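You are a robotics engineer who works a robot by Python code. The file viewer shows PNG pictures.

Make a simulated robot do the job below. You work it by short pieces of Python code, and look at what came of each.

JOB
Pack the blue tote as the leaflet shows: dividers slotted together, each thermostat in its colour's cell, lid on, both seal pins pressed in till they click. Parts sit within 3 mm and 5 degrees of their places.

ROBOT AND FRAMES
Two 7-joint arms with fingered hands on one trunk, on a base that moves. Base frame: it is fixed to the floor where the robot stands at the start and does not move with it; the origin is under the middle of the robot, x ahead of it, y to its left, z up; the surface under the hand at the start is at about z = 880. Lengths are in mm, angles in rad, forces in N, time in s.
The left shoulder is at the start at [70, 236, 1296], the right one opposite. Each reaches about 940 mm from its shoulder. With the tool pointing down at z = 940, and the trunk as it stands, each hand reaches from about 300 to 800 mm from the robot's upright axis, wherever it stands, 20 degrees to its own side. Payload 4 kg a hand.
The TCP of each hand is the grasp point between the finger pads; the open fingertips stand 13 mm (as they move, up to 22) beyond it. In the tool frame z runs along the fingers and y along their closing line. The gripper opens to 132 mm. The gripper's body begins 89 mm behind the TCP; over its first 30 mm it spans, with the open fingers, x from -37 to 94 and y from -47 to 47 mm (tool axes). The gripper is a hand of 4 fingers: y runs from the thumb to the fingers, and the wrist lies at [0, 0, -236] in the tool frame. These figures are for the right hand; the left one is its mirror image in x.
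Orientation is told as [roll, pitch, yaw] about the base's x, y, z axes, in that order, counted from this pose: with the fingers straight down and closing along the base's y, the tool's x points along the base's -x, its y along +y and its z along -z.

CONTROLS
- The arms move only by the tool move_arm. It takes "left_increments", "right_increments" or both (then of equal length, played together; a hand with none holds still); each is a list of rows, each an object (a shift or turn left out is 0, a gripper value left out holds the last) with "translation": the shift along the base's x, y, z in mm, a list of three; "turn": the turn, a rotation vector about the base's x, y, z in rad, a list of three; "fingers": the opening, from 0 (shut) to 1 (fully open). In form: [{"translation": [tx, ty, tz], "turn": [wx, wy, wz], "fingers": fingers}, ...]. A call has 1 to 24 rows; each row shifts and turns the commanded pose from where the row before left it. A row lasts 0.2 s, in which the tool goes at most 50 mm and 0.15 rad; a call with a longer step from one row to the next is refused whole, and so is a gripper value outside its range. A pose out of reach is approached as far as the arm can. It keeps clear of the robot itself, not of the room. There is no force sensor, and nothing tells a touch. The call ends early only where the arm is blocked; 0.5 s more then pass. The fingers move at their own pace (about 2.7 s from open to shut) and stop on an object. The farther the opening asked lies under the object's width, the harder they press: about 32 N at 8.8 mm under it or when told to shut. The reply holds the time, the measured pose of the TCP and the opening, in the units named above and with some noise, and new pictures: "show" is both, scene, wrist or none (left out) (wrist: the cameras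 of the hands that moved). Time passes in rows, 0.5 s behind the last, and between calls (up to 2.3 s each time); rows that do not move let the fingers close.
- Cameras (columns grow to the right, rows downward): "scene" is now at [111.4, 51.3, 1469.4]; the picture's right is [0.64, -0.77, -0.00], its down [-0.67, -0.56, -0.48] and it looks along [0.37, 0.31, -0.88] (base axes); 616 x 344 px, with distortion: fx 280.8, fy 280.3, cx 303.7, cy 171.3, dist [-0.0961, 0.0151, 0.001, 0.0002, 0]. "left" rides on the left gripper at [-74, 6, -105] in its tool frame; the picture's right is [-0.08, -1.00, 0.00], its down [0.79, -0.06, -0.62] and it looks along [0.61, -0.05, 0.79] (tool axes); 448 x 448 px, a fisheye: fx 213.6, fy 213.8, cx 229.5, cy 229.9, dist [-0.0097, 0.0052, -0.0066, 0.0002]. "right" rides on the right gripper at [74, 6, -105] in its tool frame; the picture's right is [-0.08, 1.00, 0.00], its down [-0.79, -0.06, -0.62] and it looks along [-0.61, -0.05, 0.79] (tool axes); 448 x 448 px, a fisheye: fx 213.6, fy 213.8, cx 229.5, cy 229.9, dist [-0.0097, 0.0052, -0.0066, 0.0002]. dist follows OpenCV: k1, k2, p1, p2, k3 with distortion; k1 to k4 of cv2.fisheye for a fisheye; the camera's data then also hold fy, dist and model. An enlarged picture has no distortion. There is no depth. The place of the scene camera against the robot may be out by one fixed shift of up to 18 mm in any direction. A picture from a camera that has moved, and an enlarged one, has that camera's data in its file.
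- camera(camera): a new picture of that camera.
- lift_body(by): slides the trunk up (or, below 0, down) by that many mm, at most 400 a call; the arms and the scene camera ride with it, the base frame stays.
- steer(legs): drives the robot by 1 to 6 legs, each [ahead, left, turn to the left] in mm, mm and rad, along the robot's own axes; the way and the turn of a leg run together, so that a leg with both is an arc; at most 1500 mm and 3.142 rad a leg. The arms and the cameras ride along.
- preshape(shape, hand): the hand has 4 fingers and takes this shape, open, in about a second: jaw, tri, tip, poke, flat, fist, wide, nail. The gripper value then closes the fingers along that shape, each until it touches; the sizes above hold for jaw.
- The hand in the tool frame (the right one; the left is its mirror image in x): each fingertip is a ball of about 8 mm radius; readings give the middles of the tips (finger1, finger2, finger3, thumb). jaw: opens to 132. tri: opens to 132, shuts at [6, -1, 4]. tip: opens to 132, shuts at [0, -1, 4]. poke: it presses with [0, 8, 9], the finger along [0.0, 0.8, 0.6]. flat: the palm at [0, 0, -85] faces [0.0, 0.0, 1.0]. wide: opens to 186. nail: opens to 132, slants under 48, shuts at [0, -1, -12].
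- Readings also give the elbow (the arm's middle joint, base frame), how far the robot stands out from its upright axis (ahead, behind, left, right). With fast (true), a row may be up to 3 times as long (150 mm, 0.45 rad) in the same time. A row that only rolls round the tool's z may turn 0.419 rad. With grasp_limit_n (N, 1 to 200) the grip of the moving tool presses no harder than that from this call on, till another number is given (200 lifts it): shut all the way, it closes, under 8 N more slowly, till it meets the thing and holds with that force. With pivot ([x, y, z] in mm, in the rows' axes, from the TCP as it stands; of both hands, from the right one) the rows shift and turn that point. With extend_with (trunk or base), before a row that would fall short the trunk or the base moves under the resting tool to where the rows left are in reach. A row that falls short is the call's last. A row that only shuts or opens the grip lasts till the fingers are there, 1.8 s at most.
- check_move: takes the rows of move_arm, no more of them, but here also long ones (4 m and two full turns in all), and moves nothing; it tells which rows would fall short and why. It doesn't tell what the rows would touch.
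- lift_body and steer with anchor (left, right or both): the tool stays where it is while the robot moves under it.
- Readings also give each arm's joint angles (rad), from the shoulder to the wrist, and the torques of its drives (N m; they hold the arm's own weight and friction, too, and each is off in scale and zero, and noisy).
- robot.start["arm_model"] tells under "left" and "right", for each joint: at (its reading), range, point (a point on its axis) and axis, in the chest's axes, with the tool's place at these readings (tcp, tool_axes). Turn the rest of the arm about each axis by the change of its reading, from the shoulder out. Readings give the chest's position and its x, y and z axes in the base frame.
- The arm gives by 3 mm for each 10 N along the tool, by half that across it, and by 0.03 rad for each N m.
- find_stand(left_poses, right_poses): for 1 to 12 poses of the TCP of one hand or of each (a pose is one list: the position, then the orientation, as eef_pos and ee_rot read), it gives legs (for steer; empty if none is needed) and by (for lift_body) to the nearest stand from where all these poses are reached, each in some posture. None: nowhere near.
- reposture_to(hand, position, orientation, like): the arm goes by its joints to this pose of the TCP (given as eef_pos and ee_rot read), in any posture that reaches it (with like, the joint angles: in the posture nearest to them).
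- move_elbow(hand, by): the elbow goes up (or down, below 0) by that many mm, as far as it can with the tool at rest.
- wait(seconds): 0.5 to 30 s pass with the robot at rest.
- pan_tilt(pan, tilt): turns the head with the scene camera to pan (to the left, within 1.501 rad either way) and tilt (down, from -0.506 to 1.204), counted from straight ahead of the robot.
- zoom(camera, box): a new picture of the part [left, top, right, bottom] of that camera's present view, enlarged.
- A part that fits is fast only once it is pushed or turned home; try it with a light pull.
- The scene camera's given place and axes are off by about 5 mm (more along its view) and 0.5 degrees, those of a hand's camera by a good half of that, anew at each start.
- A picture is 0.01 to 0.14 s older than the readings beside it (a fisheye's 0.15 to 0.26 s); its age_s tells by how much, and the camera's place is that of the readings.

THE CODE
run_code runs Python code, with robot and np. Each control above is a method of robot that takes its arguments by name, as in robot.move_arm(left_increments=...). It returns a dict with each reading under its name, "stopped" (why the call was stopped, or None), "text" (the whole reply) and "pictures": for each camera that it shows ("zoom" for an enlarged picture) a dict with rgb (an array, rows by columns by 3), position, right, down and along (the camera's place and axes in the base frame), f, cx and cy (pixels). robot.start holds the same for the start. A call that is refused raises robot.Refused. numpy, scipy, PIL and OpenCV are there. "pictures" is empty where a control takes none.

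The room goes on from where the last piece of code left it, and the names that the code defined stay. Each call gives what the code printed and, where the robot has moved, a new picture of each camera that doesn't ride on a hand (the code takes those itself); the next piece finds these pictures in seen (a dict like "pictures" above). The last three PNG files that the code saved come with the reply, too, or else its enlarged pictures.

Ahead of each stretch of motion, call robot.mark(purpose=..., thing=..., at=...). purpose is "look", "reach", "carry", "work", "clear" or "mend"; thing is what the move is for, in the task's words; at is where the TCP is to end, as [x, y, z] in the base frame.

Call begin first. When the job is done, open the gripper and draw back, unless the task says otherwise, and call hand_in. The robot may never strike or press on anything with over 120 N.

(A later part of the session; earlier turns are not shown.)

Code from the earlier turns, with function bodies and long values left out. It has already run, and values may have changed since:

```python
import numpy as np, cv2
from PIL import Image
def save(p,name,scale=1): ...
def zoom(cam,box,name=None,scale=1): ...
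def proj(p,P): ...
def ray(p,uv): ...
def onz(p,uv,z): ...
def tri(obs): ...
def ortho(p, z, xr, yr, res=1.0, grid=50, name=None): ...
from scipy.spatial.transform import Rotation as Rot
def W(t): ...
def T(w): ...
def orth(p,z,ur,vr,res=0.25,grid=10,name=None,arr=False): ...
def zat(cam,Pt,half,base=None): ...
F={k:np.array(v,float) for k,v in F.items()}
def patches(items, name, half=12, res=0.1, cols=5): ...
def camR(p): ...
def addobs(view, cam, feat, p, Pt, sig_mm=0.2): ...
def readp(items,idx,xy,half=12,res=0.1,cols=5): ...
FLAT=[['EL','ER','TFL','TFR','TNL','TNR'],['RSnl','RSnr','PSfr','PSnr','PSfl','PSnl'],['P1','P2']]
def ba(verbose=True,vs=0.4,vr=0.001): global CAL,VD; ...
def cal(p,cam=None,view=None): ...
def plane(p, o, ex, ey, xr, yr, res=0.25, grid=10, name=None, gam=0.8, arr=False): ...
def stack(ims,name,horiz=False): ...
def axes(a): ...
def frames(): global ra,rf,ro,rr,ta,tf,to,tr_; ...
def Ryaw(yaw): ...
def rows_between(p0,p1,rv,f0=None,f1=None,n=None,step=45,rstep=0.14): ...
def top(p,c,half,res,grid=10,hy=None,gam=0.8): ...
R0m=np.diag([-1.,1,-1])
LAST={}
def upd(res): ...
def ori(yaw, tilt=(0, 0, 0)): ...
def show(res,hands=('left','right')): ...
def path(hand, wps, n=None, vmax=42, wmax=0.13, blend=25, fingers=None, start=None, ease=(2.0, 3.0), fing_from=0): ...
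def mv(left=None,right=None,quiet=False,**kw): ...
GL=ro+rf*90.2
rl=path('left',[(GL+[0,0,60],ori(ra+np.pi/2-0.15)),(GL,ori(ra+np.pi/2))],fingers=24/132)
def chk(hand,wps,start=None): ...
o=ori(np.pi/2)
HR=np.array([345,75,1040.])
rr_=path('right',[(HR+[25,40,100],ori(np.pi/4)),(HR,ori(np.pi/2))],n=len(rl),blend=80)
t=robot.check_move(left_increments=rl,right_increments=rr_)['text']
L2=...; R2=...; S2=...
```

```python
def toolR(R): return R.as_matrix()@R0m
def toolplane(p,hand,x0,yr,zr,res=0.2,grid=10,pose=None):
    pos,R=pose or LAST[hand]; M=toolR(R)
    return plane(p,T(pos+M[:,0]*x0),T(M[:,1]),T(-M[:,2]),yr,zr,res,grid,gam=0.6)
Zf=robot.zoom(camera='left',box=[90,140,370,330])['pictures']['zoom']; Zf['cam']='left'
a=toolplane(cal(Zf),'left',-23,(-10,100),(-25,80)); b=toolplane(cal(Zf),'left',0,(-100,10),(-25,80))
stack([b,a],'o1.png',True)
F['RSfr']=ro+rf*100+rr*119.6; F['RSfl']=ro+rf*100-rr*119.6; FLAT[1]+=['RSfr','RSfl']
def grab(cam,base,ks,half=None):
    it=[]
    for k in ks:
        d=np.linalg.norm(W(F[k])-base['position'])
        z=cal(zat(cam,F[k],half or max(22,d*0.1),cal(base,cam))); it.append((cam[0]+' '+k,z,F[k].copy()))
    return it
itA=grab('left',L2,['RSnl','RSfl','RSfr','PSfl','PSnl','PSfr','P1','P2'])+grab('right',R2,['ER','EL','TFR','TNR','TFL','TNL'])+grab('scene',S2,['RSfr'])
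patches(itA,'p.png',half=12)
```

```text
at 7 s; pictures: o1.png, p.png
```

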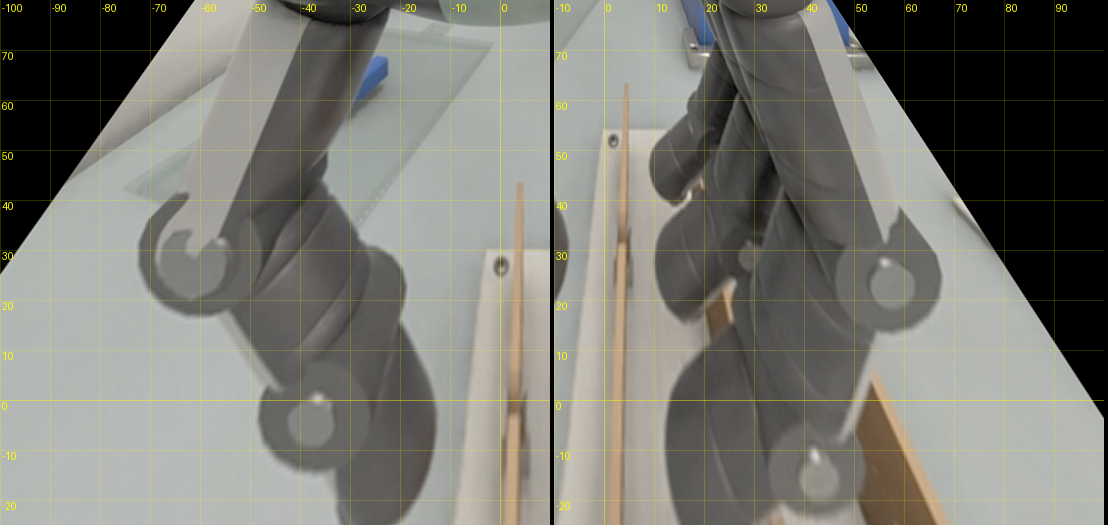

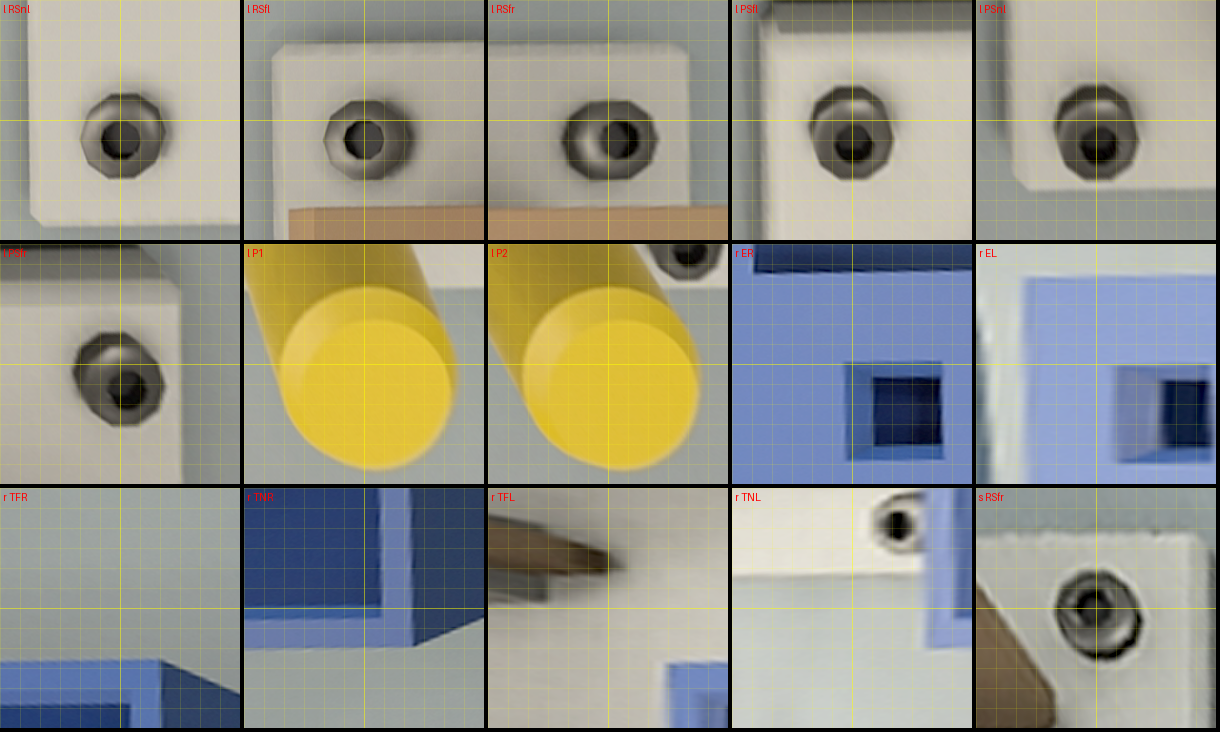

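```python
def addmany(items,pts,tag,sig=0.25,half=12,res=0.1):
    for i,xy in enumerate(pts):
        if xy is None: continue
        p=items[i][1]; addobs(p['cam']+tag,p['cam'],items[i][0].split()[-1],p,readp(items,i,xy,half,res),sig)
addmany(itA,[(121,140),(364,140),(620,139),(854,143),(1099,145),(127,390),(376.5,394.5),(622.5,394.5),(894.5,411),(1164,414),(161,660),(414,646),(666,662),(925,648),(1093,606)],'2')
ba(); frames()
a=toolplane(cal(Zf),'left',-34,(-10,100),(-25,80)); b=toolplane(cal(Zf),'left',-11,(-100,10),(-25,80))
stack([b,a],'o1.png',True)
Zsh=zat('scene',[500,647,1010],75,cal(S2,'scene')); save(Zsh,'o2.png',2)
```

```text
left [ 0.05  0.96 -0.43  3.84 -0.62 -0.32] +- [0.7 1.3 1.5 2.1 1.4 1.4]
right [-7.22 -0.48  0.4   2.71  4.95  0.13] +- [0.7 1.2 1.5 1.2 1.5 1.3]
scene [-14.29   4.78   5.71  -5.59   6.63  -3.05] +- [1.8 1.9 1.9 2.7 2.7 1.6]
EL [346.6 449.8 942. ] [0.5 0.5 1.8]
ER [349.9 179.3 942. ] [0.5 0.5 1.8]
P1 [274.  639.4 911. ] [0.6 0.6 1.8]
P2 [274.6 589.3 911. ] [0.5 0.6 1.8]
PSfl [290.8 666.4 884. ] [0.6 0.6 1.8]
PSfr [292.2 562.4 884. ] [0.5 0.5 1.8]
PSnl [256.9 666.1 884. ] [0.6 0.6 1.8]
PSnr [258.2 561.9 884. ] [0.6 0.6 1.8]
RSfl [513.1 767.5 884. ] [0.7 0.7 1.8]
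RSfr [516.1 526.5 884. ] [0.7 0.7 1.8]
RSnl [412.8 766.1 884. ] [0.6 0.6 1.8]
RSnr [415.7 525.8 884. ] [0.5 0.5 1.8]
TFL [428.3 436.8 942. ] [0.4 0.5 1.8]
TFR [431.2 194.3 942. ] [0.5 0.5 1.8]
TNL [265.2 434.9 942. ] [0.5 0.5 1.8]
TNR [268.1 192.4 942. ] [0.6 0.5 1.8]
worst [('left0', 'TNL', 0.95), ('left0', 'TFL', 0.64), ('left0', 'PSfr', 0.53), ('right0', 'TNR', 0.49), ('left0', 'TNR', 0.42), ('right0', 'RSnr', 0.37)] rms 0.23
left1 [ 0.   0.1  0.5  0.5 -0.  -0.3]
right1 [-0.1 -0.  -0.3 -0.5  0.5  0.7]
scene1 [-0.   0.1  0.   0.1  0.1  0.2]
left0 [-0.2 -0.9 -0.3 -0.3 -0.   2.2]
right0 [-0.2 -0.2  0.2  1.5  0.3  1.2]
left2 [ 0.  -0.1 -0.4  0.2 -0.3  0. ]
right2 [ 0.1  0.1  0.3  0.4  0.5 -0.6]
scene2 [ 0.  -0.1 -0.  -0.2 -0.1 -0.2]
rack 0.0119 [414.2 645.9 884. ] tote 0.012 [348.2 314.6 942. ]
at 7 s; pictures: o1.png, o2.png
```

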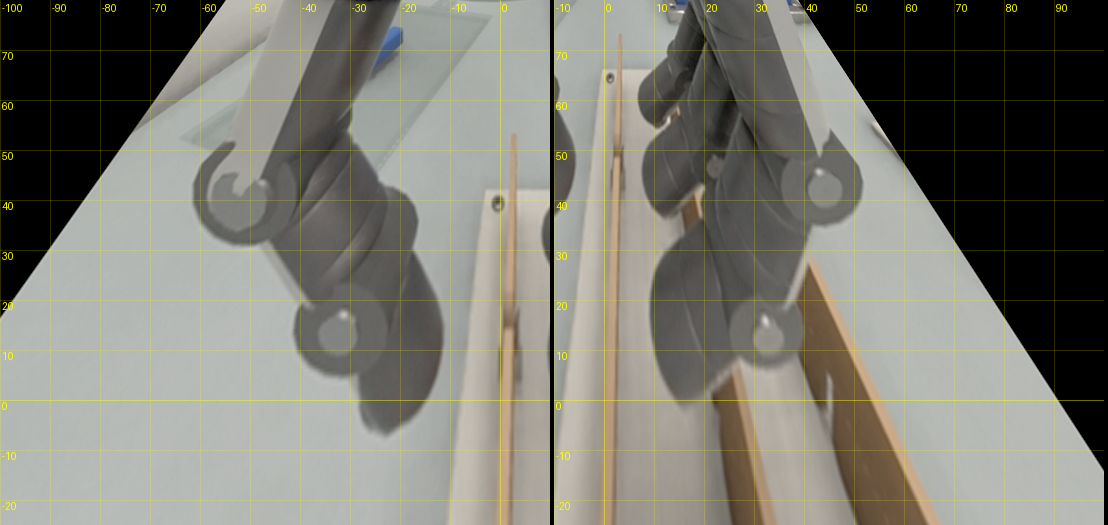

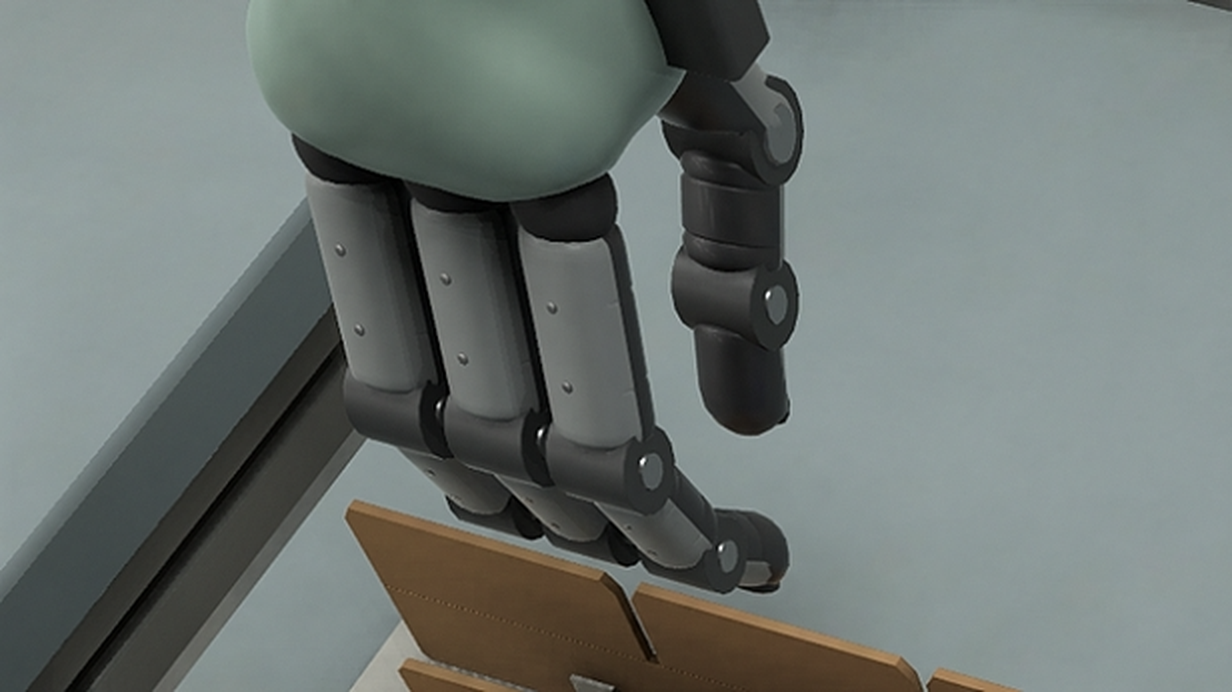

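```python
Zd=cal(zat('left',[504,680,930],95,cal(L2,'left')),view='left2')
Zd2=cal(zat('left',[504,570,930],60,cal(L2,'left')),view='left2')
o0=ro*[1,1,0]
stack([plane(Zd,o0+[0,0,932],rr,rf,(-125,0),(0,100),0.2,5),plane(Zd2,o0+[0,0,932],rr,rf,(0,125),(0,100),0.2,5)],'o1.png',True)
```

```text
at 7 s; pictures: o1.png
```

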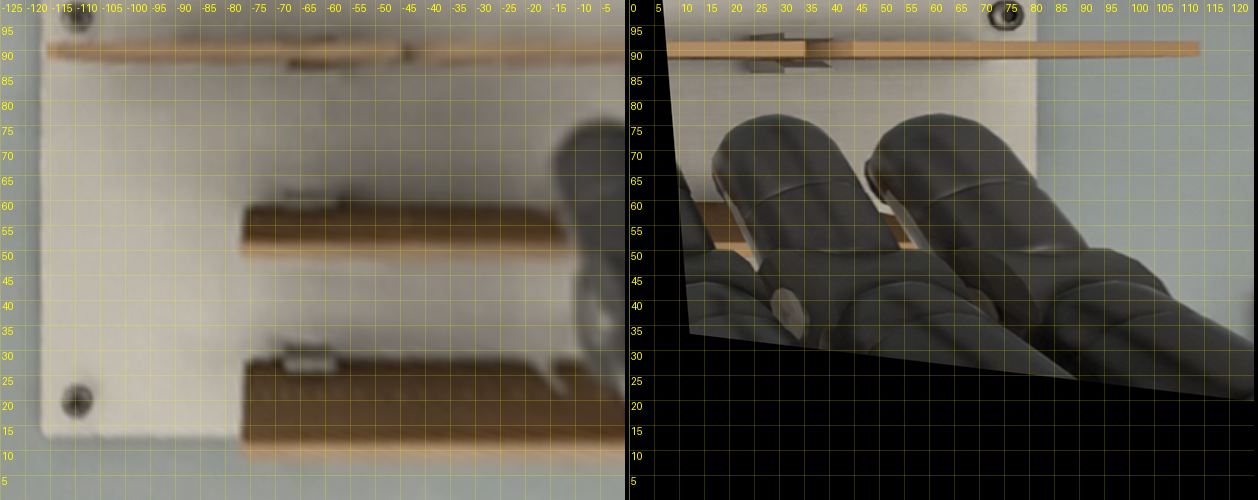

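```python
GL=ro+rf*89.35; GL[2]=927
rows=path('left',[(GL+[0,0,30],ori(ra+np.pi/2)),(GL,)],vmax=18,fingers=14/132)
res=mv(rows)
res=mv([{'fingers':0}],grasp_limit_n=20)
L3=robot.camera(camera='left')['pictures']['left']; save(L3,'l.png',2)
S3=robot.camera(camera='scene')['pictures']['scene']
z=zat('scene',[500,647,950],75,cal(S3,'scene')); save(z,'o2.png',2)
```

```text
t 9.5 stopped None
left [501.4 647.3 925.5] [0.003 0.003 1.578] open 13.6 q [-0.96  2.28  0.38  1.65 -0.84  0.33 -0.88] elb [ 271.  688. 1407.]
   tips [[-22.8, 15.0, 6.1], [-0.2, 14.9, 5.1], [22.6, 14.6, 5.1], [0.3, -15.6, 3.2]] tq [17.17, 5.58, 5.17, -3.49, -0.14, 0.12, -0.01]
base [-71.2, 181.0, 0.28] chest [-66.8, 188.7, 1296.6]
t 11.0 stopped None
left [501.  647.4 925.4] [0.005 0.003 1.578] open 0.5 q [-0.96  2.28  0.38  1.65 -0.84  0.33 -0.88] elb [ 271.  688. 1407.]
   tips [[-22.9, 7.6, 4.8], [0.1, 6.5, 5.7], [23.4, 6.4, 5.0], [0.7, -8.0, 3.2]] tq [17.13, 6.7, 5.75, -4.41, 0.03, 0.17, 0.03]
base [-71.2, 181.0, 0.28] chest [-67.0, 188.7, 1296.6]
at 11 s; pictures: scene, l.png, o2.png
```

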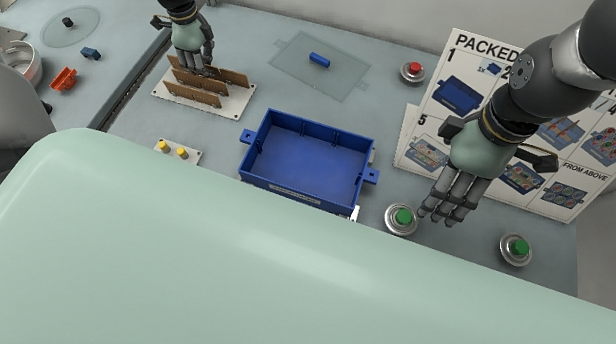

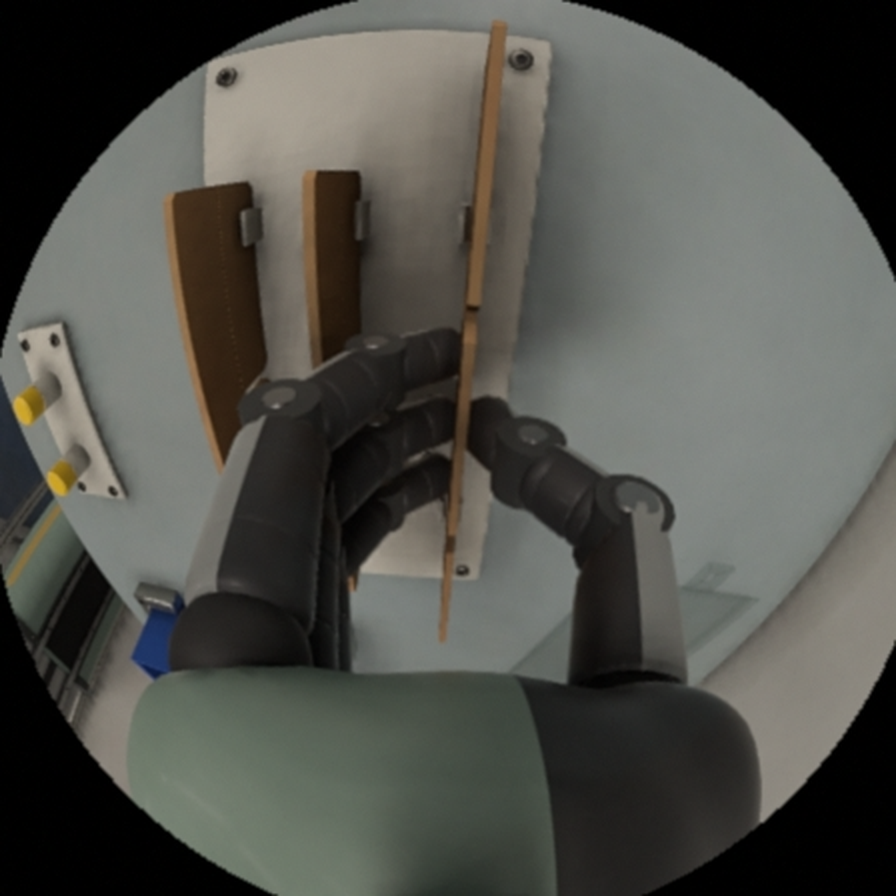

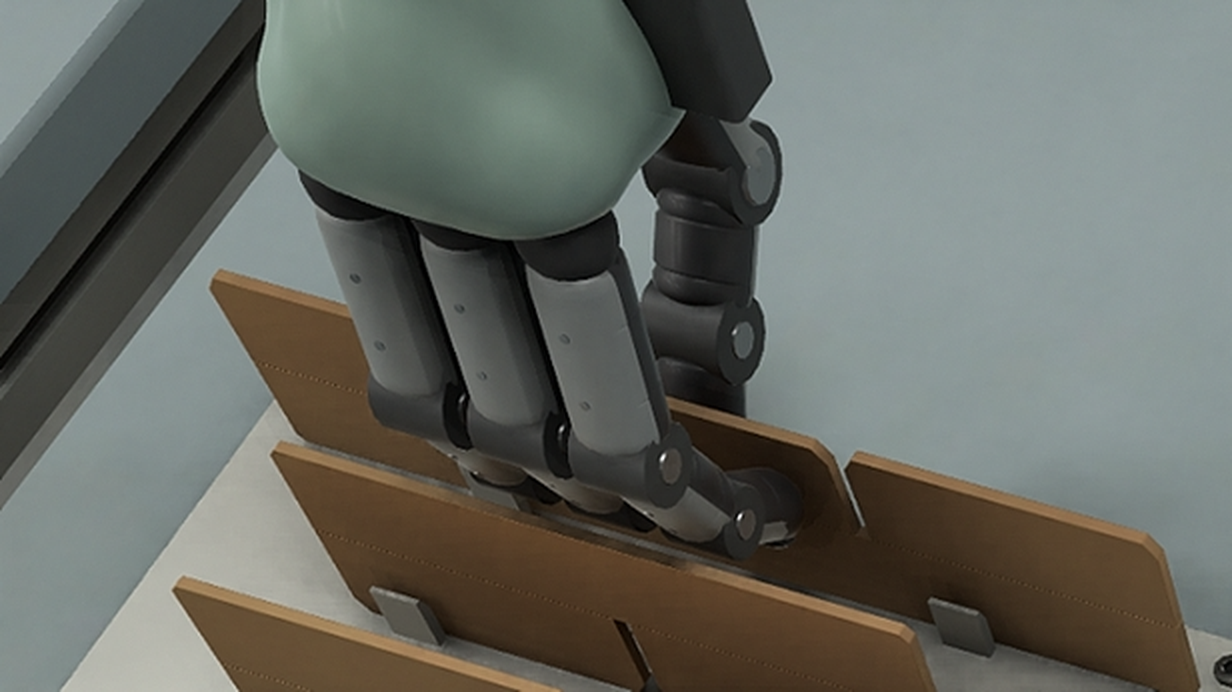

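```python
Zd=cal(zat('left',[504,715,925],38,cal(L3,'left')))
Zd1=cal(zat('left',[504,660,925],45,cal(L3,'left')))
Zd2=cal(zat('left',[504,570,930],50,cal(L3,'left')))
stack([plane(q,o0+[0,0,933.3],rr,rf,(-125,125),(75,105),0.2,5) for q in (Zd,Zd1,Zd2)]+[plane(cal(z),o0+[0,0,933.3],rr,rf,(-125,125),(40,105),0.2,5)],'o1.png')
```

```text
at 11 s; pictures: o1.png
```

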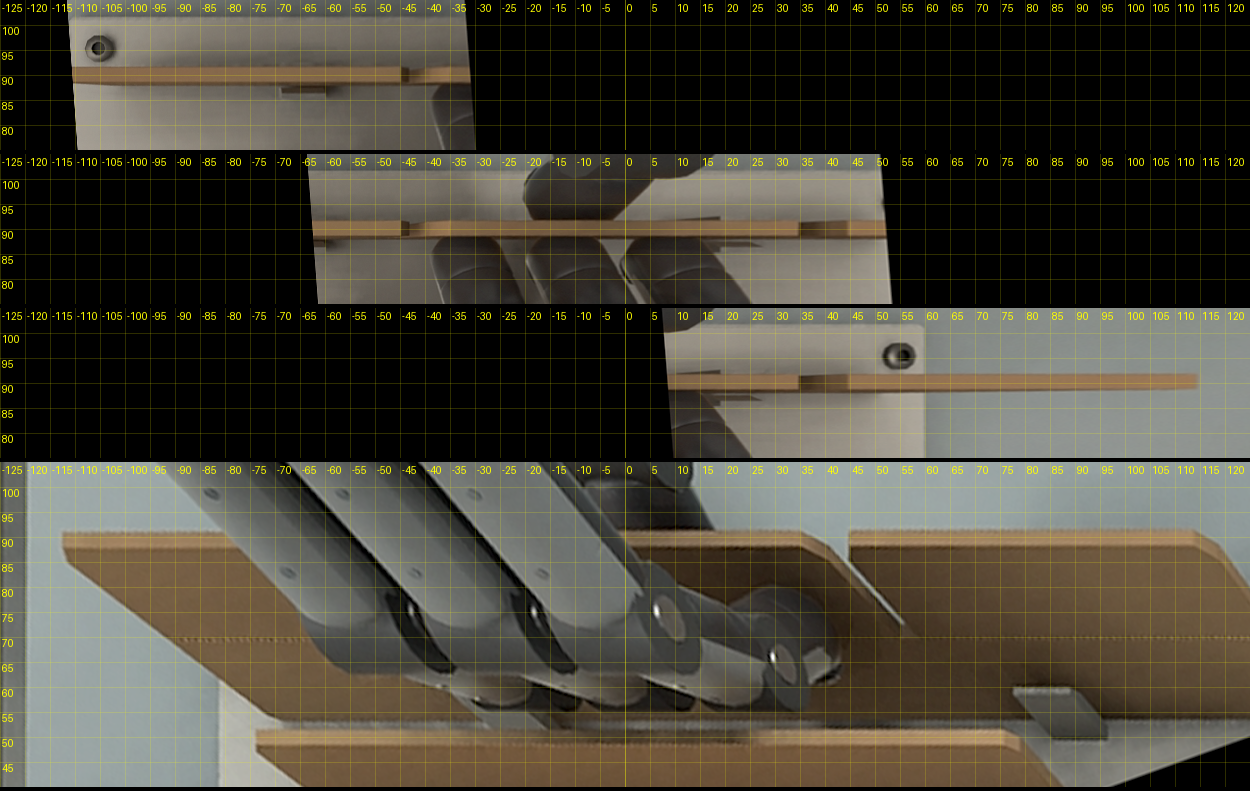

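```python
CMD={'left':(W([504.6,648.4,925.2]),ori(1.579)),'right':(W(HR),ori(np.pi/2))}
def accum(hand,rows):
    p,R=CMD[hand]
    for r_ in rows:
        p=p+np.array(r_.get('translation',[0,0,0])); R=Rot.from_rotvec(r_.get('turn',[0,0,0]))*R
    CMD[hand]=(p,R)
def mv(left=None,right=None,quiet=False,**kw):
    if left is not None and right is not None:
        n=max(len(left),len(right)); left=left+[{}]*(n-len(left)); right=right+[{}]*(n-len(right))
    a={}
    if left is not None: a['left_increments']=left
    if right is not None: a['right_increments']=right
    res=upd(robot.move_arm(**a,**kw))
    for h,x in (('left',left),('right',right)):
        if x is not None:
            accum(h,x)
            if not quiet:
                show(res,[h]); print('   err',T(LAST[h][0]-CMD[h][0]).round(1),T((LAST[h][1]*CMD[h][1].inv()).as_rotvec()).round(4))
    if res['stopped']: print('STOPPED',res['stopped'])
    return res
def P_(hand,wps,**kw): return path(hand,wps,start=CMD[hand],**kw)
def ok(left=None,right=None):
    a={}
    if left is not None and right is not None:
        n=max(len(left),len(right)); left=left+[{}]*(n-len(left)); right=right+[{}]*(n-len(right))
    if left is not None: a['left_increments']=left
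    if right is not None: a['right_increments']=right
    t=robot.check_move(**a)['text']
    if not t.startswith('every'): print(t)
    return t.startswith('every')
c=T(CMD['left'][0])
up=[{'translation':W([1.2,0,4]).tolist()},{'translation':[0,0,9]},{'translation':[0,0,14]}]
st=(CMD['left'][0]+W([1.2,0,27]),CMD['left'][1])
HT=to-tf*0.8; HT[2]=995
rows=up+path('left',[([c[0]+1.2,c[1],1020],),([HT[0],HT[1],1020],ori(ta+np.pi/2)),(HT,)],start=st,ease=(1.5,3),blend=[30,25])
print(len(rows))
if ok(rows):
    robot.mark(purpose='carry',thing='long divider',at=W([HT[0],HT[1],926]).tolist())
    res=mv(rows)
    L4=robot.camera(camera='left')['pictures']['left']; R4=robot.camera(camera='right')['pictures']['right']; S4=robot.camera(camera='scene')['pictures']['scene']
    save(L4,'l.png',2); save(R4,'r.png',2)
```

```text
15
left hand would fall short: row 14, 15 (row 14: joint 1, 2 at its end (1 is at the shoulder); short by 13.0 mm and 0.0 rad; another posture of the arm reaches the last pose; with extend_with the robot looks for a place from which the rows are in reach)
left fingertips at the last pose, as now bent (base frame): [[232.0, 418.0, 991.0], [239.0, 396.0, 991.0], [246.0, 374.0, 991.0], [253.0, 400.0, 993.0]]
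at 11 s; pictures: scene
```

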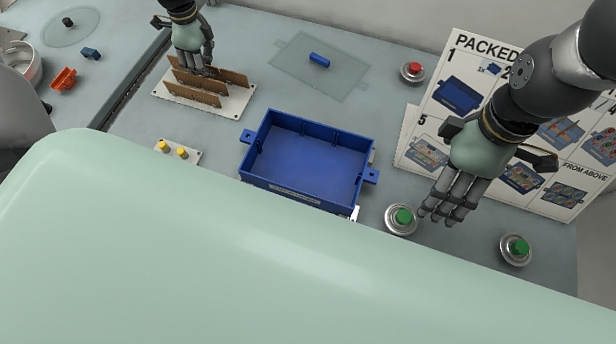

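```python
AM=robot.start['arm_model']
def fk(hand,q,full=False):
    m=AM[hand]; R=np.eye(3); t=np.zeros(3); pts=[];axs=[]
    for i in range(7):
        a=np.array(m['axis'][i]); a/=np.linalg.norm(a); p=np.array(m['point'][i])
        pts.append(R@p+t); axs.append(R@a)
        Ri=Rot.from_rotvec(a*(q[i]-m['at'][i])).as_matrix()
        t=R@(p-Ri@p)+t; R=R@Ri
    pos=R@np.array(m['tcp'])+t; M=R@np.array(m['tool_axes']).T
    return (pos,M,np.array(pts),np.array(axs)) if full else (pos,M)
def chest(res=None,dz=0,du=0,dv=0):
    res=res or LAST['res']
    return np.array(res['chest position'])+W([du,dv,dz]),np.array(res['chest axes']).T
res=LAST['res']
for h in ('left','right'):
    p,M=fk(h,res[h+'_joint angles']); c,C=chest()
    print(h,T(c+C@p).round(1),T(c+C.T@p).round(1),T(LAST[h][0]).round(1))
print(res['chest axes'])
def ik(hand,Pt,R,q0,ch,fix=None,it=60):
    c,C=ch; pd=C.T@(W(Pt)-c); Md=C.T@toolR(R); q=np.array(q0,float)
    for _ in range(it):
        p,M,pts,axs=fk(hand,q,True)
        e=np.r_[pd-p,300*Rot.from_matrix(Md@M.T).as_rotvec()]
        if np.linalg.norm(e)<0.05: return q
        J=np.vstack([np.cross(axs,p-pts).T,300*axs.T])
        if fix is not None: J[:,fix]=0
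        dq=J.T@np.linalg.solve(J@J.T+25*np.eye(6),e); q+=dq*min(1,0.3/np.abs(dq).max())
    return None
def manifold(hand,Pt,R,ch,n=60,seed=0):
    rng=np.random.default_rng(seed); rg=np.array(AM[hand]['range']); out=[]
    for _ in range(n):
        q=ik(hand,Pt,R,rng.uniform(rg[:,0],rg[:,1]),ch)
        if q is None: continue
        mid=rg.mean(1); q=(q-mid+np.pi)%(2*np.pi)-np.pi+mid
        mg=np.minimum(q-rg[:,0],rg[:,1]-q)
        if mg.min()>0:
            e=T(ch[0]+ch[1]@fk(hand,q,True)[2][3]); out.append((q,mg.min(),e))
    return sorted(out,key=lambda t:t[0][0])
```

```text
left [499.3 646.7 929.6] [660.9 306.5 934. ] [501.  647.4 925.4]
right [ 340.7   73.4 1042.4] [ 221.3  -94.9 1044.1] [ 345.    73.5 1041. ]
[[0.9611, 0.2763, -0.0032], [-0.2763, 0.9611, -0.001], [0.0028, 0.0019, 1.0]]
at 11 s; pictures: none, as the robot has not moved
```

```python
np.set_printoptions(suppress=True,linewidth=200)
def lst(hand,Pt,R,ch,n=80,k=7):
    m=manifold(hand,Pt,R,ch,n)
    for br in (0,1):
        mm=[t for t in m if (t[0][1]>np.pi/2)==br]
        mm=sorted(mm,key=lambda t:t[2][2])
        for i in sorted(set(np.linspace(0,len(mm)-1,k).astype(int))) if mm else []:
            t=mm[i]; print('   ',br,t[0].round(2),'mg',round(t[1],2),'elb',t[2].round(0))
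for dz in (0,-120):
    for Pt,y in [([348,315,926],np.pi/2),([348,275,926],0),([465,648,926],np.pi/2)]:
        print(dz,Pt,round(y,2)); lst('left',Pt,ori(y),chest(dz=dz),k=5)
```

```text
0 [348, 315, 926] 1.57
    0 [ 1.63  0.55 -1.85  2.26 -1.34 -0.12  0.12] mg 0.12 elb [ 367.  588. 1307.]
    0 [ 1.68  0.53 -1.91  2.26 -1.29 -0.11  0.13] mg 0.18 elb [ 368.  584. 1321.]
    0 [ 1.78  0.5  -2.03  2.27 -1.18 -0.08  0.15] mg 0.24 elb [ 370.  574. 1350.]
    0 [ 2.    0.36 -2.29  2.29 -0.9  -0.03  0.19] mg 0.23 elb [ 366.  535. 1417.]
    0 [ 2.18  0.18 -2.52  2.3  -0.6   0.01  0.25] mg 0.05 elb [ 353.  476. 1472.]
0 [348, 275, 926] 0
    0 [ 1.52  0.44 -1.72  2.19 -1.46 -0.14 -1.39] mg 0.01 elb [ 382.  552. 1275.]
    0 [ 1.82  0.35 -2.05  2.22 -1.12 -0.04 -1.34] mg 0.3 elb [ 384.  525. 1365.]
    0 [ 1.89  0.31 -2.13  2.22 -1.03 -0.02 -1.32] mg 0.29 elb [ 382.  514. 1387.]
    0 [ 1.92  0.29 -2.17  2.23 -0.98 -0.01 -1.31] mg 0.29 elb [ 381.  507. 1397.]
    0 [ 2.17  0.07 -2.46  2.25 -0.58  0.05 -1.22] mg 0.11 elb [ 356.  436. 1473.]
0 [465, 648, 926] 1.57
    0 [ 1.51  1.21 -1.66  1.68 -1.42 -0.04 -1.11] mg 0.05 elb [ 205.  748. 1284.]
    0 [ 1.69  1.2  -1.91  1.69 -1.34  0.02 -1.08] mg 0.13 elb [ 209.  746. 1305.]
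    0 [ 1.87  1.17 -2.16  1.71 -1.24  0.07 -1.05] mg 0.22 elb [ 213.  742. 1328.]
    0 [ 1.77 -0.19  2.02  1.73  1.14  0.13  0.04] mg 0.22 elb [ 397.  397. 1353.]
    0 [ 2.04 -0.01  2.39  1.79  0.7   0.3  -0.15] mg 0.18 elb [ 376.  452. 1432.]
    1 [-1.1   2.04  0.72  1.73 -1.12  0.14 -1.  ] mg 0.06 elb [ 220.  734. 1356.]
    1 [-1.02  2.08  0.6   1.74 -1.06  0.17 -0.98] mg 0.13 elb [ 225.  729. 1370.]
    1 [-0.92  2.17  0.39  1.76 -0.91  0.24 -0.91] mg 0.24 elb [ 236.  713. 1399.]
    1 [-0.88  2.22  0.3   1.77 -0.83  0.26 -0.88] mg 0.27 elb [ 243.  703. 1413.]
    1 [-0.83  2.37  0.1   1.8  -0.61  0.33 -0.78] mg 0.2 elb [ 261.  673. 1444.]
-120 [348, 315, 926] 1.57
    0 [ 1.92  0.58 -1.71  2.36 -1.4   0.24  0.21] mg 0.07 elb [ 346.  598. 1277.]
    0 [ 1.93  0.58 -1.73  2.36 -1.38  0.24  0.21] mg 0.08 elb [ 344.  597. 1282.]
    0 [ 2.03  0.56 -1.84  2.36 -1.28  0.26  0.22] mg 0.15 elb [ 336.  593. 1307.]
    0 [ 2.28  0.47 -2.12  2.38 -1.    0.3   0.24] mg 0.14 elb [ 310.  567. 1374.]
    0 [ 2.59  0.21 -2.5   2.39 -0.5   0.35  0.31] mg 0.06 elb [ 256.  486. 1457.]
-120 [348, 275, 926] 0
    0 [ 2.06  0.42 -1.86  2.31 -1.21  0.28 -1.28] mg 0.21 elb [ 349.  549. 1325.]
    0 [ 2.17  0.39 -1.98  2.31 -1.08  0.3  -1.26] mg 0.2 elb [ 337.  539. 1354.]
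    0 [ 2.23  0.36 -2.05  2.32 -1.    0.31 -1.25] mg 0.2 elb [ 328.  531. 1371.]
    0 [ 2.4   0.27 -2.23  2.33 -0.76  0.34 -1.21] mg 0.19 elb [ 300.  500. 1416.]
    0 [ 2.6   0.07 -2.47  2.34 -0.41  0.38 -1.15] mg 0.1 elb [ 254.  439. 1463.]
-120 [465, 648, 926] 1.57
    0 [ 1.86 -0.25  1.74  1.76  1.43  0.25  0.07] mg 0.04 elb [ 386.  375. 1269.]
    0 [ 2.35  1.11 -2.43  1.77 -1.37  0.28 -1.02] mg 0.09 elb [ 196.  735. 1282.]
    0 [ 2.43  1.06 -2.56  1.79 -1.29  0.33 -1.  ] mg 0.01 elb [ 196.  728. 1300.]
    0 [ 2.12 -0.18  2.07  1.82  1.07  0.43 -0.04] mg 0.22 elb [ 359.  398. 1344.]
    0 [ 2.37 -0.01  2.4   1.87  0.59  0.56 -0.23] mg 0.16 elb [ 314.  452. 1409.]
    1 [-0.7   2.09  0.56  1.79 -1.28  0.34 -0.99] mg 0.19 elb [ 196.  726. 1303.]
    1 [-0.63  2.15  0.42  1.8  -1.18  0.38 -0.96] mg 0.29 elb [ 197.  716. 1323.]
    1 [-0.59  2.2   0.34  1.82 -1.1   0.41 -0.93] mg 0.36 elb [ 198.  707. 1338.]
    1 [-0.54  2.3   0.19  1.84 -0.95  0.47 -0.88] mg 0.27 elb [ 202.  689. 1363.]
    1 [-0.5   2.55 -0.09  1.87 -0.55  0.57 -0.72] mg 0.02 elb [ 220.  629. 1413.]
at 11 s; pictures: none, as the robot has not moved
```

```python
ch=chest(); qn=np.array(LAST['res']['left_joint angles'])
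def sim(hand,qa,qb,n=11):
    for s in np.linspace(0,1,n):
        q=qa+(qb-qa)*s; p,M,pts,_=fk(hand,q,True); Pw=ch[0]+ch[1]@p; Mw=ch[1]@M
        ends=[T(Pw+Mw@np.array([x,0,42])) for x in (-115,115)]
        print(round(s,1),T(Pw).round(0),'zaxis',T(Mw[:,2]).round(2),'ends',ends[0].round(0),ends[1].round(0),'elb',T(ch[0]+ch[1]@pts[3]).round(0))
qa=ik('left',[480,640,1060],ori(np.pi/2),qn,ch); print(qa.round(2))
for q3 in (-2.2,-1.9):
    qb=ik('left',[348,330,1050],ori(np.pi/2),[2.1,0.4,q3,2.35,-1.0,0.3,0.2],ch,fix=2); print(qb.round(2)); sim('left',qa,qb)
```

```text
[-0.6   2.26  0.34  1.78 -1.08  0.47 -0.91]
[ 2.35  0.49 -2.2   2.4  -0.94  0.31  0.22]
0.0 [ 480.  640. 1060.] zaxis [ 0. -0. -1.] ends [ 480.  755. 1018.] [ 480.  525. 1018.] elb [ 209.  693. 1471.]
0.1 [ 441.  684. 1063.] zaxis [ 0.08 -0.09 -0.99] ends [ 415.  791. 1009.] [ 474.  570. 1034.] elb [ 137.  734. 1454.]
0.2 [ 416.  675. 1041.] zaxis [ 0.14 -0.24 -0.96] ends [373. 764. 968.] [ 470.  566. 1033.] elb [  87.  762. 1408.]
0.3 [ 413.  618. 1015.] zaxis [ 0.18 -0.41 -0.89] ends [365. 687. 926.] [ 477.  514. 1030.] elb [  70.  778. 1347.]
0.4 [ 424.  527. 1007.] zaxis [ 0.17 -0.58 -0.8 ] ends [376. 579. 907.] [ 486.  427. 1040.] elb [  89.  780. 1290.]
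0.5 [ 429.  424. 1021.] zaxis [ 0.1  -0.69 -0.72] ends [386. 467. 915.] [ 481.  323. 1067.] elb [ 137.  769. 1253.]
0.6 [ 415.  330. 1045.] zaxis [-0.01 -0.72 -0.69] ends [378. 375. 937.] [ 451.  224. 1094.] elb [ 200.  746. 1249.]
0.7 [ 383.  264. 1061.] zaxis [-0.13 -0.67 -0.74] ends [356. 322. 957.] [ 400.  151. 1104.] elb [ 262.  713. 1279.]
0.8 [ 351.  241. 1060.] zaxis [-0.17 -0.51 -0.84] ends [336. 319. 967.] [ 350.  121. 1084.] elb [ 305.  672. 1341.]
0.9 [ 336.  265. 1049.] zaxis [-0.13 -0.28 -0.95] ends [333. 363. 977.] [ 328.  143. 1042.] elb [ 318.  625. 1422.]
1.0 [ 348.  330. 1050.] zaxis [-0. -0. -1.] ends [ 348.  445. 1008.] [ 348.  215. 1008.] elb [ 294.  574. 1508.]
[ 2.09  0.6  -1.9   2.38 -1.24  0.28  0.19]
0.0 [ 480.  640. 1060.] zaxis [ 0. -0. -1.] ends [ 480.  755. 1018.] [ 480.  525. 1018.] elb [ 209.  693. 1471.]
0.1 [ 439.  684. 1064.] zaxis [ 0.05 -0.07 -1.  ] ends [ 412.  792. 1013.] [ 470.  570. 1032.] elb [ 142.  731. 1456.]
0.2 [ 408.  682. 1044.] zaxis [ 0.1  -0.19 -0.98] ends [363. 775. 978.] [ 461.  573. 1028.] elb [  93.  759. 1415.]
0.3 [ 396.  638. 1018.] zaxis [ 0.13 -0.34 -0.93] ends [342. 714. 938.] [ 460.  534. 1020.] elb [  72.  776. 1360.]
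0.4 [ 400.  564. 1002.] zaxis [ 0.12 -0.49 -0.87] ends [344. 625. 912.] [ 466.  463. 1020.] elb [  82.  781. 1304.]
0.5 [ 405.  476. 1004.] zaxis [ 0.07 -0.59 -0.8 ] ends [352. 530. 908.] [ 465.  373. 1033.] elb [ 118.  774. 1261.]
0.6 [ 401.  391. 1020.] zaxis [-0.02 -0.63 -0.78] ends [353. 446. 922.] [ 448.  282. 1053.] elb [ 174.  757. 1244.]
0.7 [ 383.  324. 1037.] zaxis [-0.11 -0.59 -0.8 ] ends [345. 390. 942.] [ 413.  209. 1066.] elb [ 234.  729. 1256.]
0.8 [ 360.  289. 1046.] zaxis [-0.15 -0.46 -0.87] ends [335. 372. 959.] [ 372.  168. 1060.] elb [ 286.  694. 1297.]
0.9 [ 345.  291. 1047.] zaxis [-0.12 -0.26 -0.96] ends [334. 392. 977.] [ 345.  169. 1035.] elb [ 319.  652. 1362.]
1.0 [ 348.  330. 1050.] zaxis [-0. -0. -1.] ends [ 348.  445. 1008.] [ 348.  215. 1008.] elb [ 323.  605. 1440.]
at 11 s; pictures: none, as the robot has not moved
```

```python
def swing(qa,qb):
    zmin=1e9;vmin=1e9;tilt=0
    for s in np.linspace(0,1,15):
        p,M=fk('left',qa+(qb-qa)*s); Pw=ch[0]+ch[1]@p; Mw=ch[1]@M
        for x in (-115,115):
            e=T(Pw+Mw@np.array([x,0,42])); zmin=min(zmin,e[2]); vmin=min(vmin,e[1])
        tilt=max(tilt,np.arccos(-Mw[2,2]))
    return round(zmin),round(vmin),round(tilt,2)
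rg=np.array(AM['left']['range'])
for A in ([480,640,1090],[420,640,1090],[380,620,1100]):
    qa=ik('left',A,ori(np.pi/2),qn,ch)
    for B in ([380,560,1090],[360,480,1090],[350,420,1090]):
        for q3 in (-2.2,-1.9):
            qb=ik('left',B,ori(np.pi/2),[2.1,0.8,q3,2.2,-1.2,0.3,-0.4],ch,fix=2)
            if qb is None: continue
            print(A,qa.round(2),B,qb.round(2),'mg',np.minimum(qb-rg[:,0],rg[:,1]-qb).min().round(2),swing(qa,qb))
```

```text
code32:8: RuntimeWarning: invalid value encountered in arccos
  tilt=max(tilt,np.arccos(-Mw[2,2]))
[480, 640, 1090] [-0.54  2.28  0.34  1.77 -1.13  0.52 -0.93] [380, 560, 1090] [ 2.42  1.21 -2.2   2.22 -1.55  0.33 -0.65] mg -0.09 (943, 411, np.float64(0.42))
[480, 640, 1090] [-0.54  2.28  0.34  1.77 -1.13  0.52 -0.93] [380, 560, 1090] [ 2.18  1.25 -1.9   2.21 -1.66  0.29 -0.66] mg -0.2 (956, 430, np.float64(0.36))
[480, 640, 1090] [-0.54  2.28  0.34  1.77 -1.13  0.52 -0.93] [360, 480, 1090] [ 2.44  1.03 -2.2   2.38 -1.37  0.39 -0.31] mg 0.1 (942, 315, np.float64(0.54))
[480, 640, 1090] [-0.54  2.28  0.34  1.77 -1.13  0.52 -0.93] [360, 480, 1090] [ 2.2   1.09 -1.9   2.37 -1.53  0.36 -0.32] mg -0.06 (952, 338, np.float64(0.47))
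[480, 640, 1090] [-0.54  2.28  0.34  1.77 -1.13  0.52 -0.93] [350, 420, 1090] [ 2.45  0.83 -2.2   2.44 -1.19  0.42 -0.07] mg 0.08 (941, 238, np.float64(0.66))
[480, 640, 1090] [-0.54  2.28  0.34  1.77 -1.13  0.52 -0.93] [350, 420, 1090] [ 2.21  0.91 -1.9   2.43 -1.4   0.39 -0.08] mg 0.06 (949, 266, np.float64(0.57))
[420, 640, 1090] [-0.34  2.15  0.26  1.97 -1.22  0.44 -0.91] [380, 560, 1090] [ 2.42  1.21 -2.2   2.22 -1.55  0.33 -0.65] mg -0.09 (950, 407, np.float64(0.39))
[420, 640, 1090] [-0.34  2.15  0.26  1.97 -1.22  0.44 -0.91] [380, 560, 1090] [ 2.18  1.25 -1.9   2.21 -1.66  0.29 -0.66] mg -0.2 (963, 425, np.float64(0.33))
[420, 640, 1090] [-0.34  2.15  0.26  1.97 -1.22  0.44 -0.91] [360, 480, 1090] [ 2.44  1.03 -2.2   2.38 -1.37  0.39 -0.31] mg 0.1 (948, 311, np.float64(0.51))
[420, 640, 1090] [-0.34  2.15  0.26  1.97 -1.22  0.44 -0.91] [360, 480, 1090] [ 2.2   1.09 -1.9   2.37 -1.53  0.36 -0.32] mg -0.06 (957, 336, np.float64(0.43))
[420, 640, 1090] [-0.34  2.15  0.26  1.97 -1.22  0.44 -0.91] [350, 420, 1090] [ 2.45  0.83 -2.2   2.44 -1.19  0.42 -0.07] mg 0.08 (948, 235, np.float64(0.62))
[420, 640, 1090] [-0.34  2.15  0.26  1.97 -1.22  0.44 -0.91] [350, 420, 1090] [ 2.21  0.91 -1.9   2.43 -1.4   0.39 -0.08] mg 0.06 (953, 266, np.float64(0.53))
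[380, 620, 1100] [-0.19  2.08  0.24  2.14 -1.3   0.42 -0.84] [380, 560, 1090] [ 2.42  1.21 -2.2   2.22 -1.55  0.33 -0.65] mg -0.09 (961, 402, np.float64(0.37))
[380, 620, 1100] [-0.19  2.08  0.24  2.14 -1.3   0.42 -0.84] [380, 560, 1090] [ 2.18  1.25 -1.9   2.21 -1.66  0.29 -0.66] mg -0.2 (973, 423, np.float64(0.31))
[380, 620, 1100] [-0.19  2.08  0.24  2.14 -1.3   0.42 -0.84] [360, 480, 1090] [ 2.44  1.03 -2.2   2.38 -1.37  0.39 -0.31] mg 0.1 (960, 309, np.float64(0.48))
[380, 620, 1100] [-0.19  2.08  0.24  2.14 -1.3   0.42 -0.84] [360, 480, 1090] [ 2.2   1.09 -1.9   2.37 -1.53  0.36 -0.32] mg -0.06 (968, 335, np.float64(0.41))
[380, 620, 1100] [-0.19  2.08  0.24  2.14 -1.3   0.42 -0.84] [350, 420, 1090] [ 2.45  0.83 -2.2   2.44 -1.19  0.42 -0.07] mg 0.08 (961, 235, np.float64(0.59))
[380, 620, 1100] [-0.19  2.08  0.24  2.14 -1.3   0.42 -0.84] [350, 420, 1090] [ 2.21  0.91 -1.9   2.43 -1.4   0.39 -0.08] mg 0.06 (965, 267, np.float64(0.5))
at 11 s; pictures: none, as the robot has not moved
```

```python
rows=up+path('left',[([c[0]+1.2,c[1],1030],),([425,635,1115],ori(ta+np.pi/2))],start=st,ease=(1.5,2),blend=40)
qb=ik('left',[385,470,1110],ori(ta+np.pi/2),[2.3,0.9,-2.15,2.3,-1.3,0.3,-0.3],ch,fix=2); print(qb.round(2))
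if ok(rows):
    robot.mark(purpose='carry',thing='long divider',at=W([HT[0],HT[1],926]).tolist())
    res=mv(rows)
    print(swing(np.array(res['left_joint angles']),qb))
    L4=robot.camera(camera='left')['pictures']['left']; save(L4,'l.png',2)
```

```text
[ 2.42  0.96 -2.15  2.29 -1.38  0.44 -0.33]
Traceback (most recent call last):
  File "code33", line 4, in <module>
    if ok(rows):
       ~~^^^^^^
  File "code28", line 29, in ok
    t=robot.check_move(**a)['text']
      ~~~~~~~~~~~~~~~~^^^^^
Refused: the rows must be a list of 1 to 24 entries
at 11 s; pictures: none, as the robot has not moved
```

```python
cur=T(CMD['left'][0]); print(cur)
st=(CMD['left'][0]+W([1.2,0,27]),CMD['left'][1])
rows=up+path('left',[([cur[0]+1.2,cur[1],1030],),([425,635,1115],ori(ta+np.pi/2))],start=st,ease=(1.5,2),blend=40)
print([T(r_['translation']).round(0).tolist() for r_ in rows])
if len(rows)<12 and ok(rows):
    robot.mark(purpose='carry',thing='long divider',at=W([HT[0],HT[1],926]).tolist())
    res=mv(rows)
    print(swing(np.array(res['left_joint angles']),qb))
    L4=robot.camera(camera='left')['pictures']['left']; save(L4,'l.png',2)
```

```text
[504.6 648.4 925.2]
[[1.0, -0.0, 4.0], [0.0, 0.0, 9.0], [0.0, 0.0, 14.0], [-0.0, -0.0, 25.0], [-3.0, -0.0, 37.0], [-15.0, -3.0, 33.0], [-25.0, -4.0, 27.0], [-25.0, -4.0, 27.0], [-13.0, -2.0, 13.0]]
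t 13.4 stopped None
left [ 425.3  633.8 1115.5] [-0.001  0.     1.588] open 0.0 q [-0.29  2.2   0.26  1.97 -1.23  0.51 -0.88] elb [ 145.  710. 1488.]
   tips [[-22.6, -5.4, 0.4], [0.9, 9.0, 5.7], [22.4, -5.3, 0.7], [0.5, 0.2, -0.9]] tq [11.93, 10.16, 6.95, -4.65, -0.09, 0.15, 0.08]
base [-71.2, 181.0, 0.28] chest [-66.9, 188.4, 1296.6]
   err [ 0.3 -1.2  0.5] [ 0.     -0.001   0.0052]
(961, 305, np.float64(0.55))
at 13 s; pictures: scene, l.png
```

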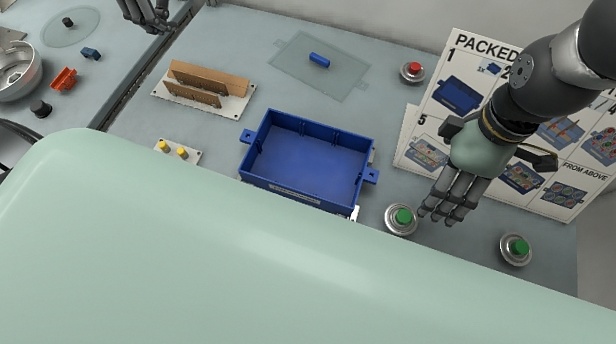

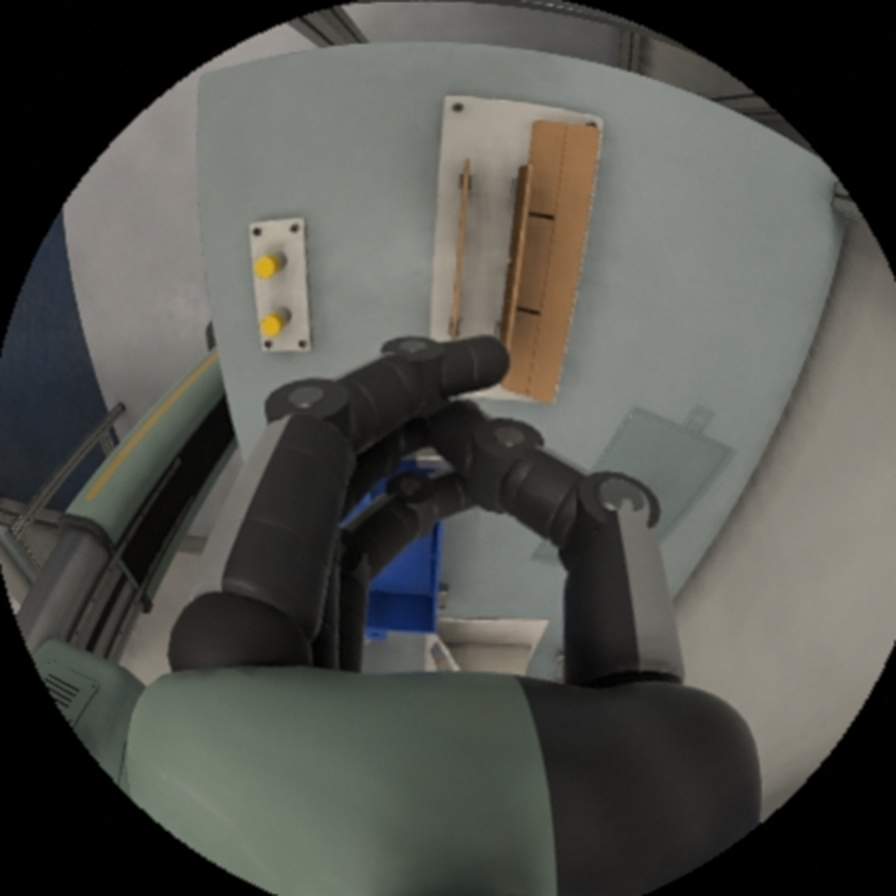

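```python
S4=robot.camera(camera='scene')['pictures']['scene']
Zs=cal(zat('scene',[485,646,900],105,cal(S4,'scene'))); save(Zs,'o1.png',2)
Zs_r=cal(zat('scene',[495,560,895],40,cal(S4,'scene'))); Zs_l=cal(zat('scene',[495,740,895],40,cal(S4,'scene')))
stack([Image.fromarray(Zs_l['rgb']),Image.fromarray(Zs_r['rgb'])],'o2.png',True)
Zl=cal(zat('left',[490,680,895],115,cal(L4,'left'))); save(Zl,'o3.png',2)
```

```text
at 13 s; pictures: o1.png, o2.png, o3.png
```

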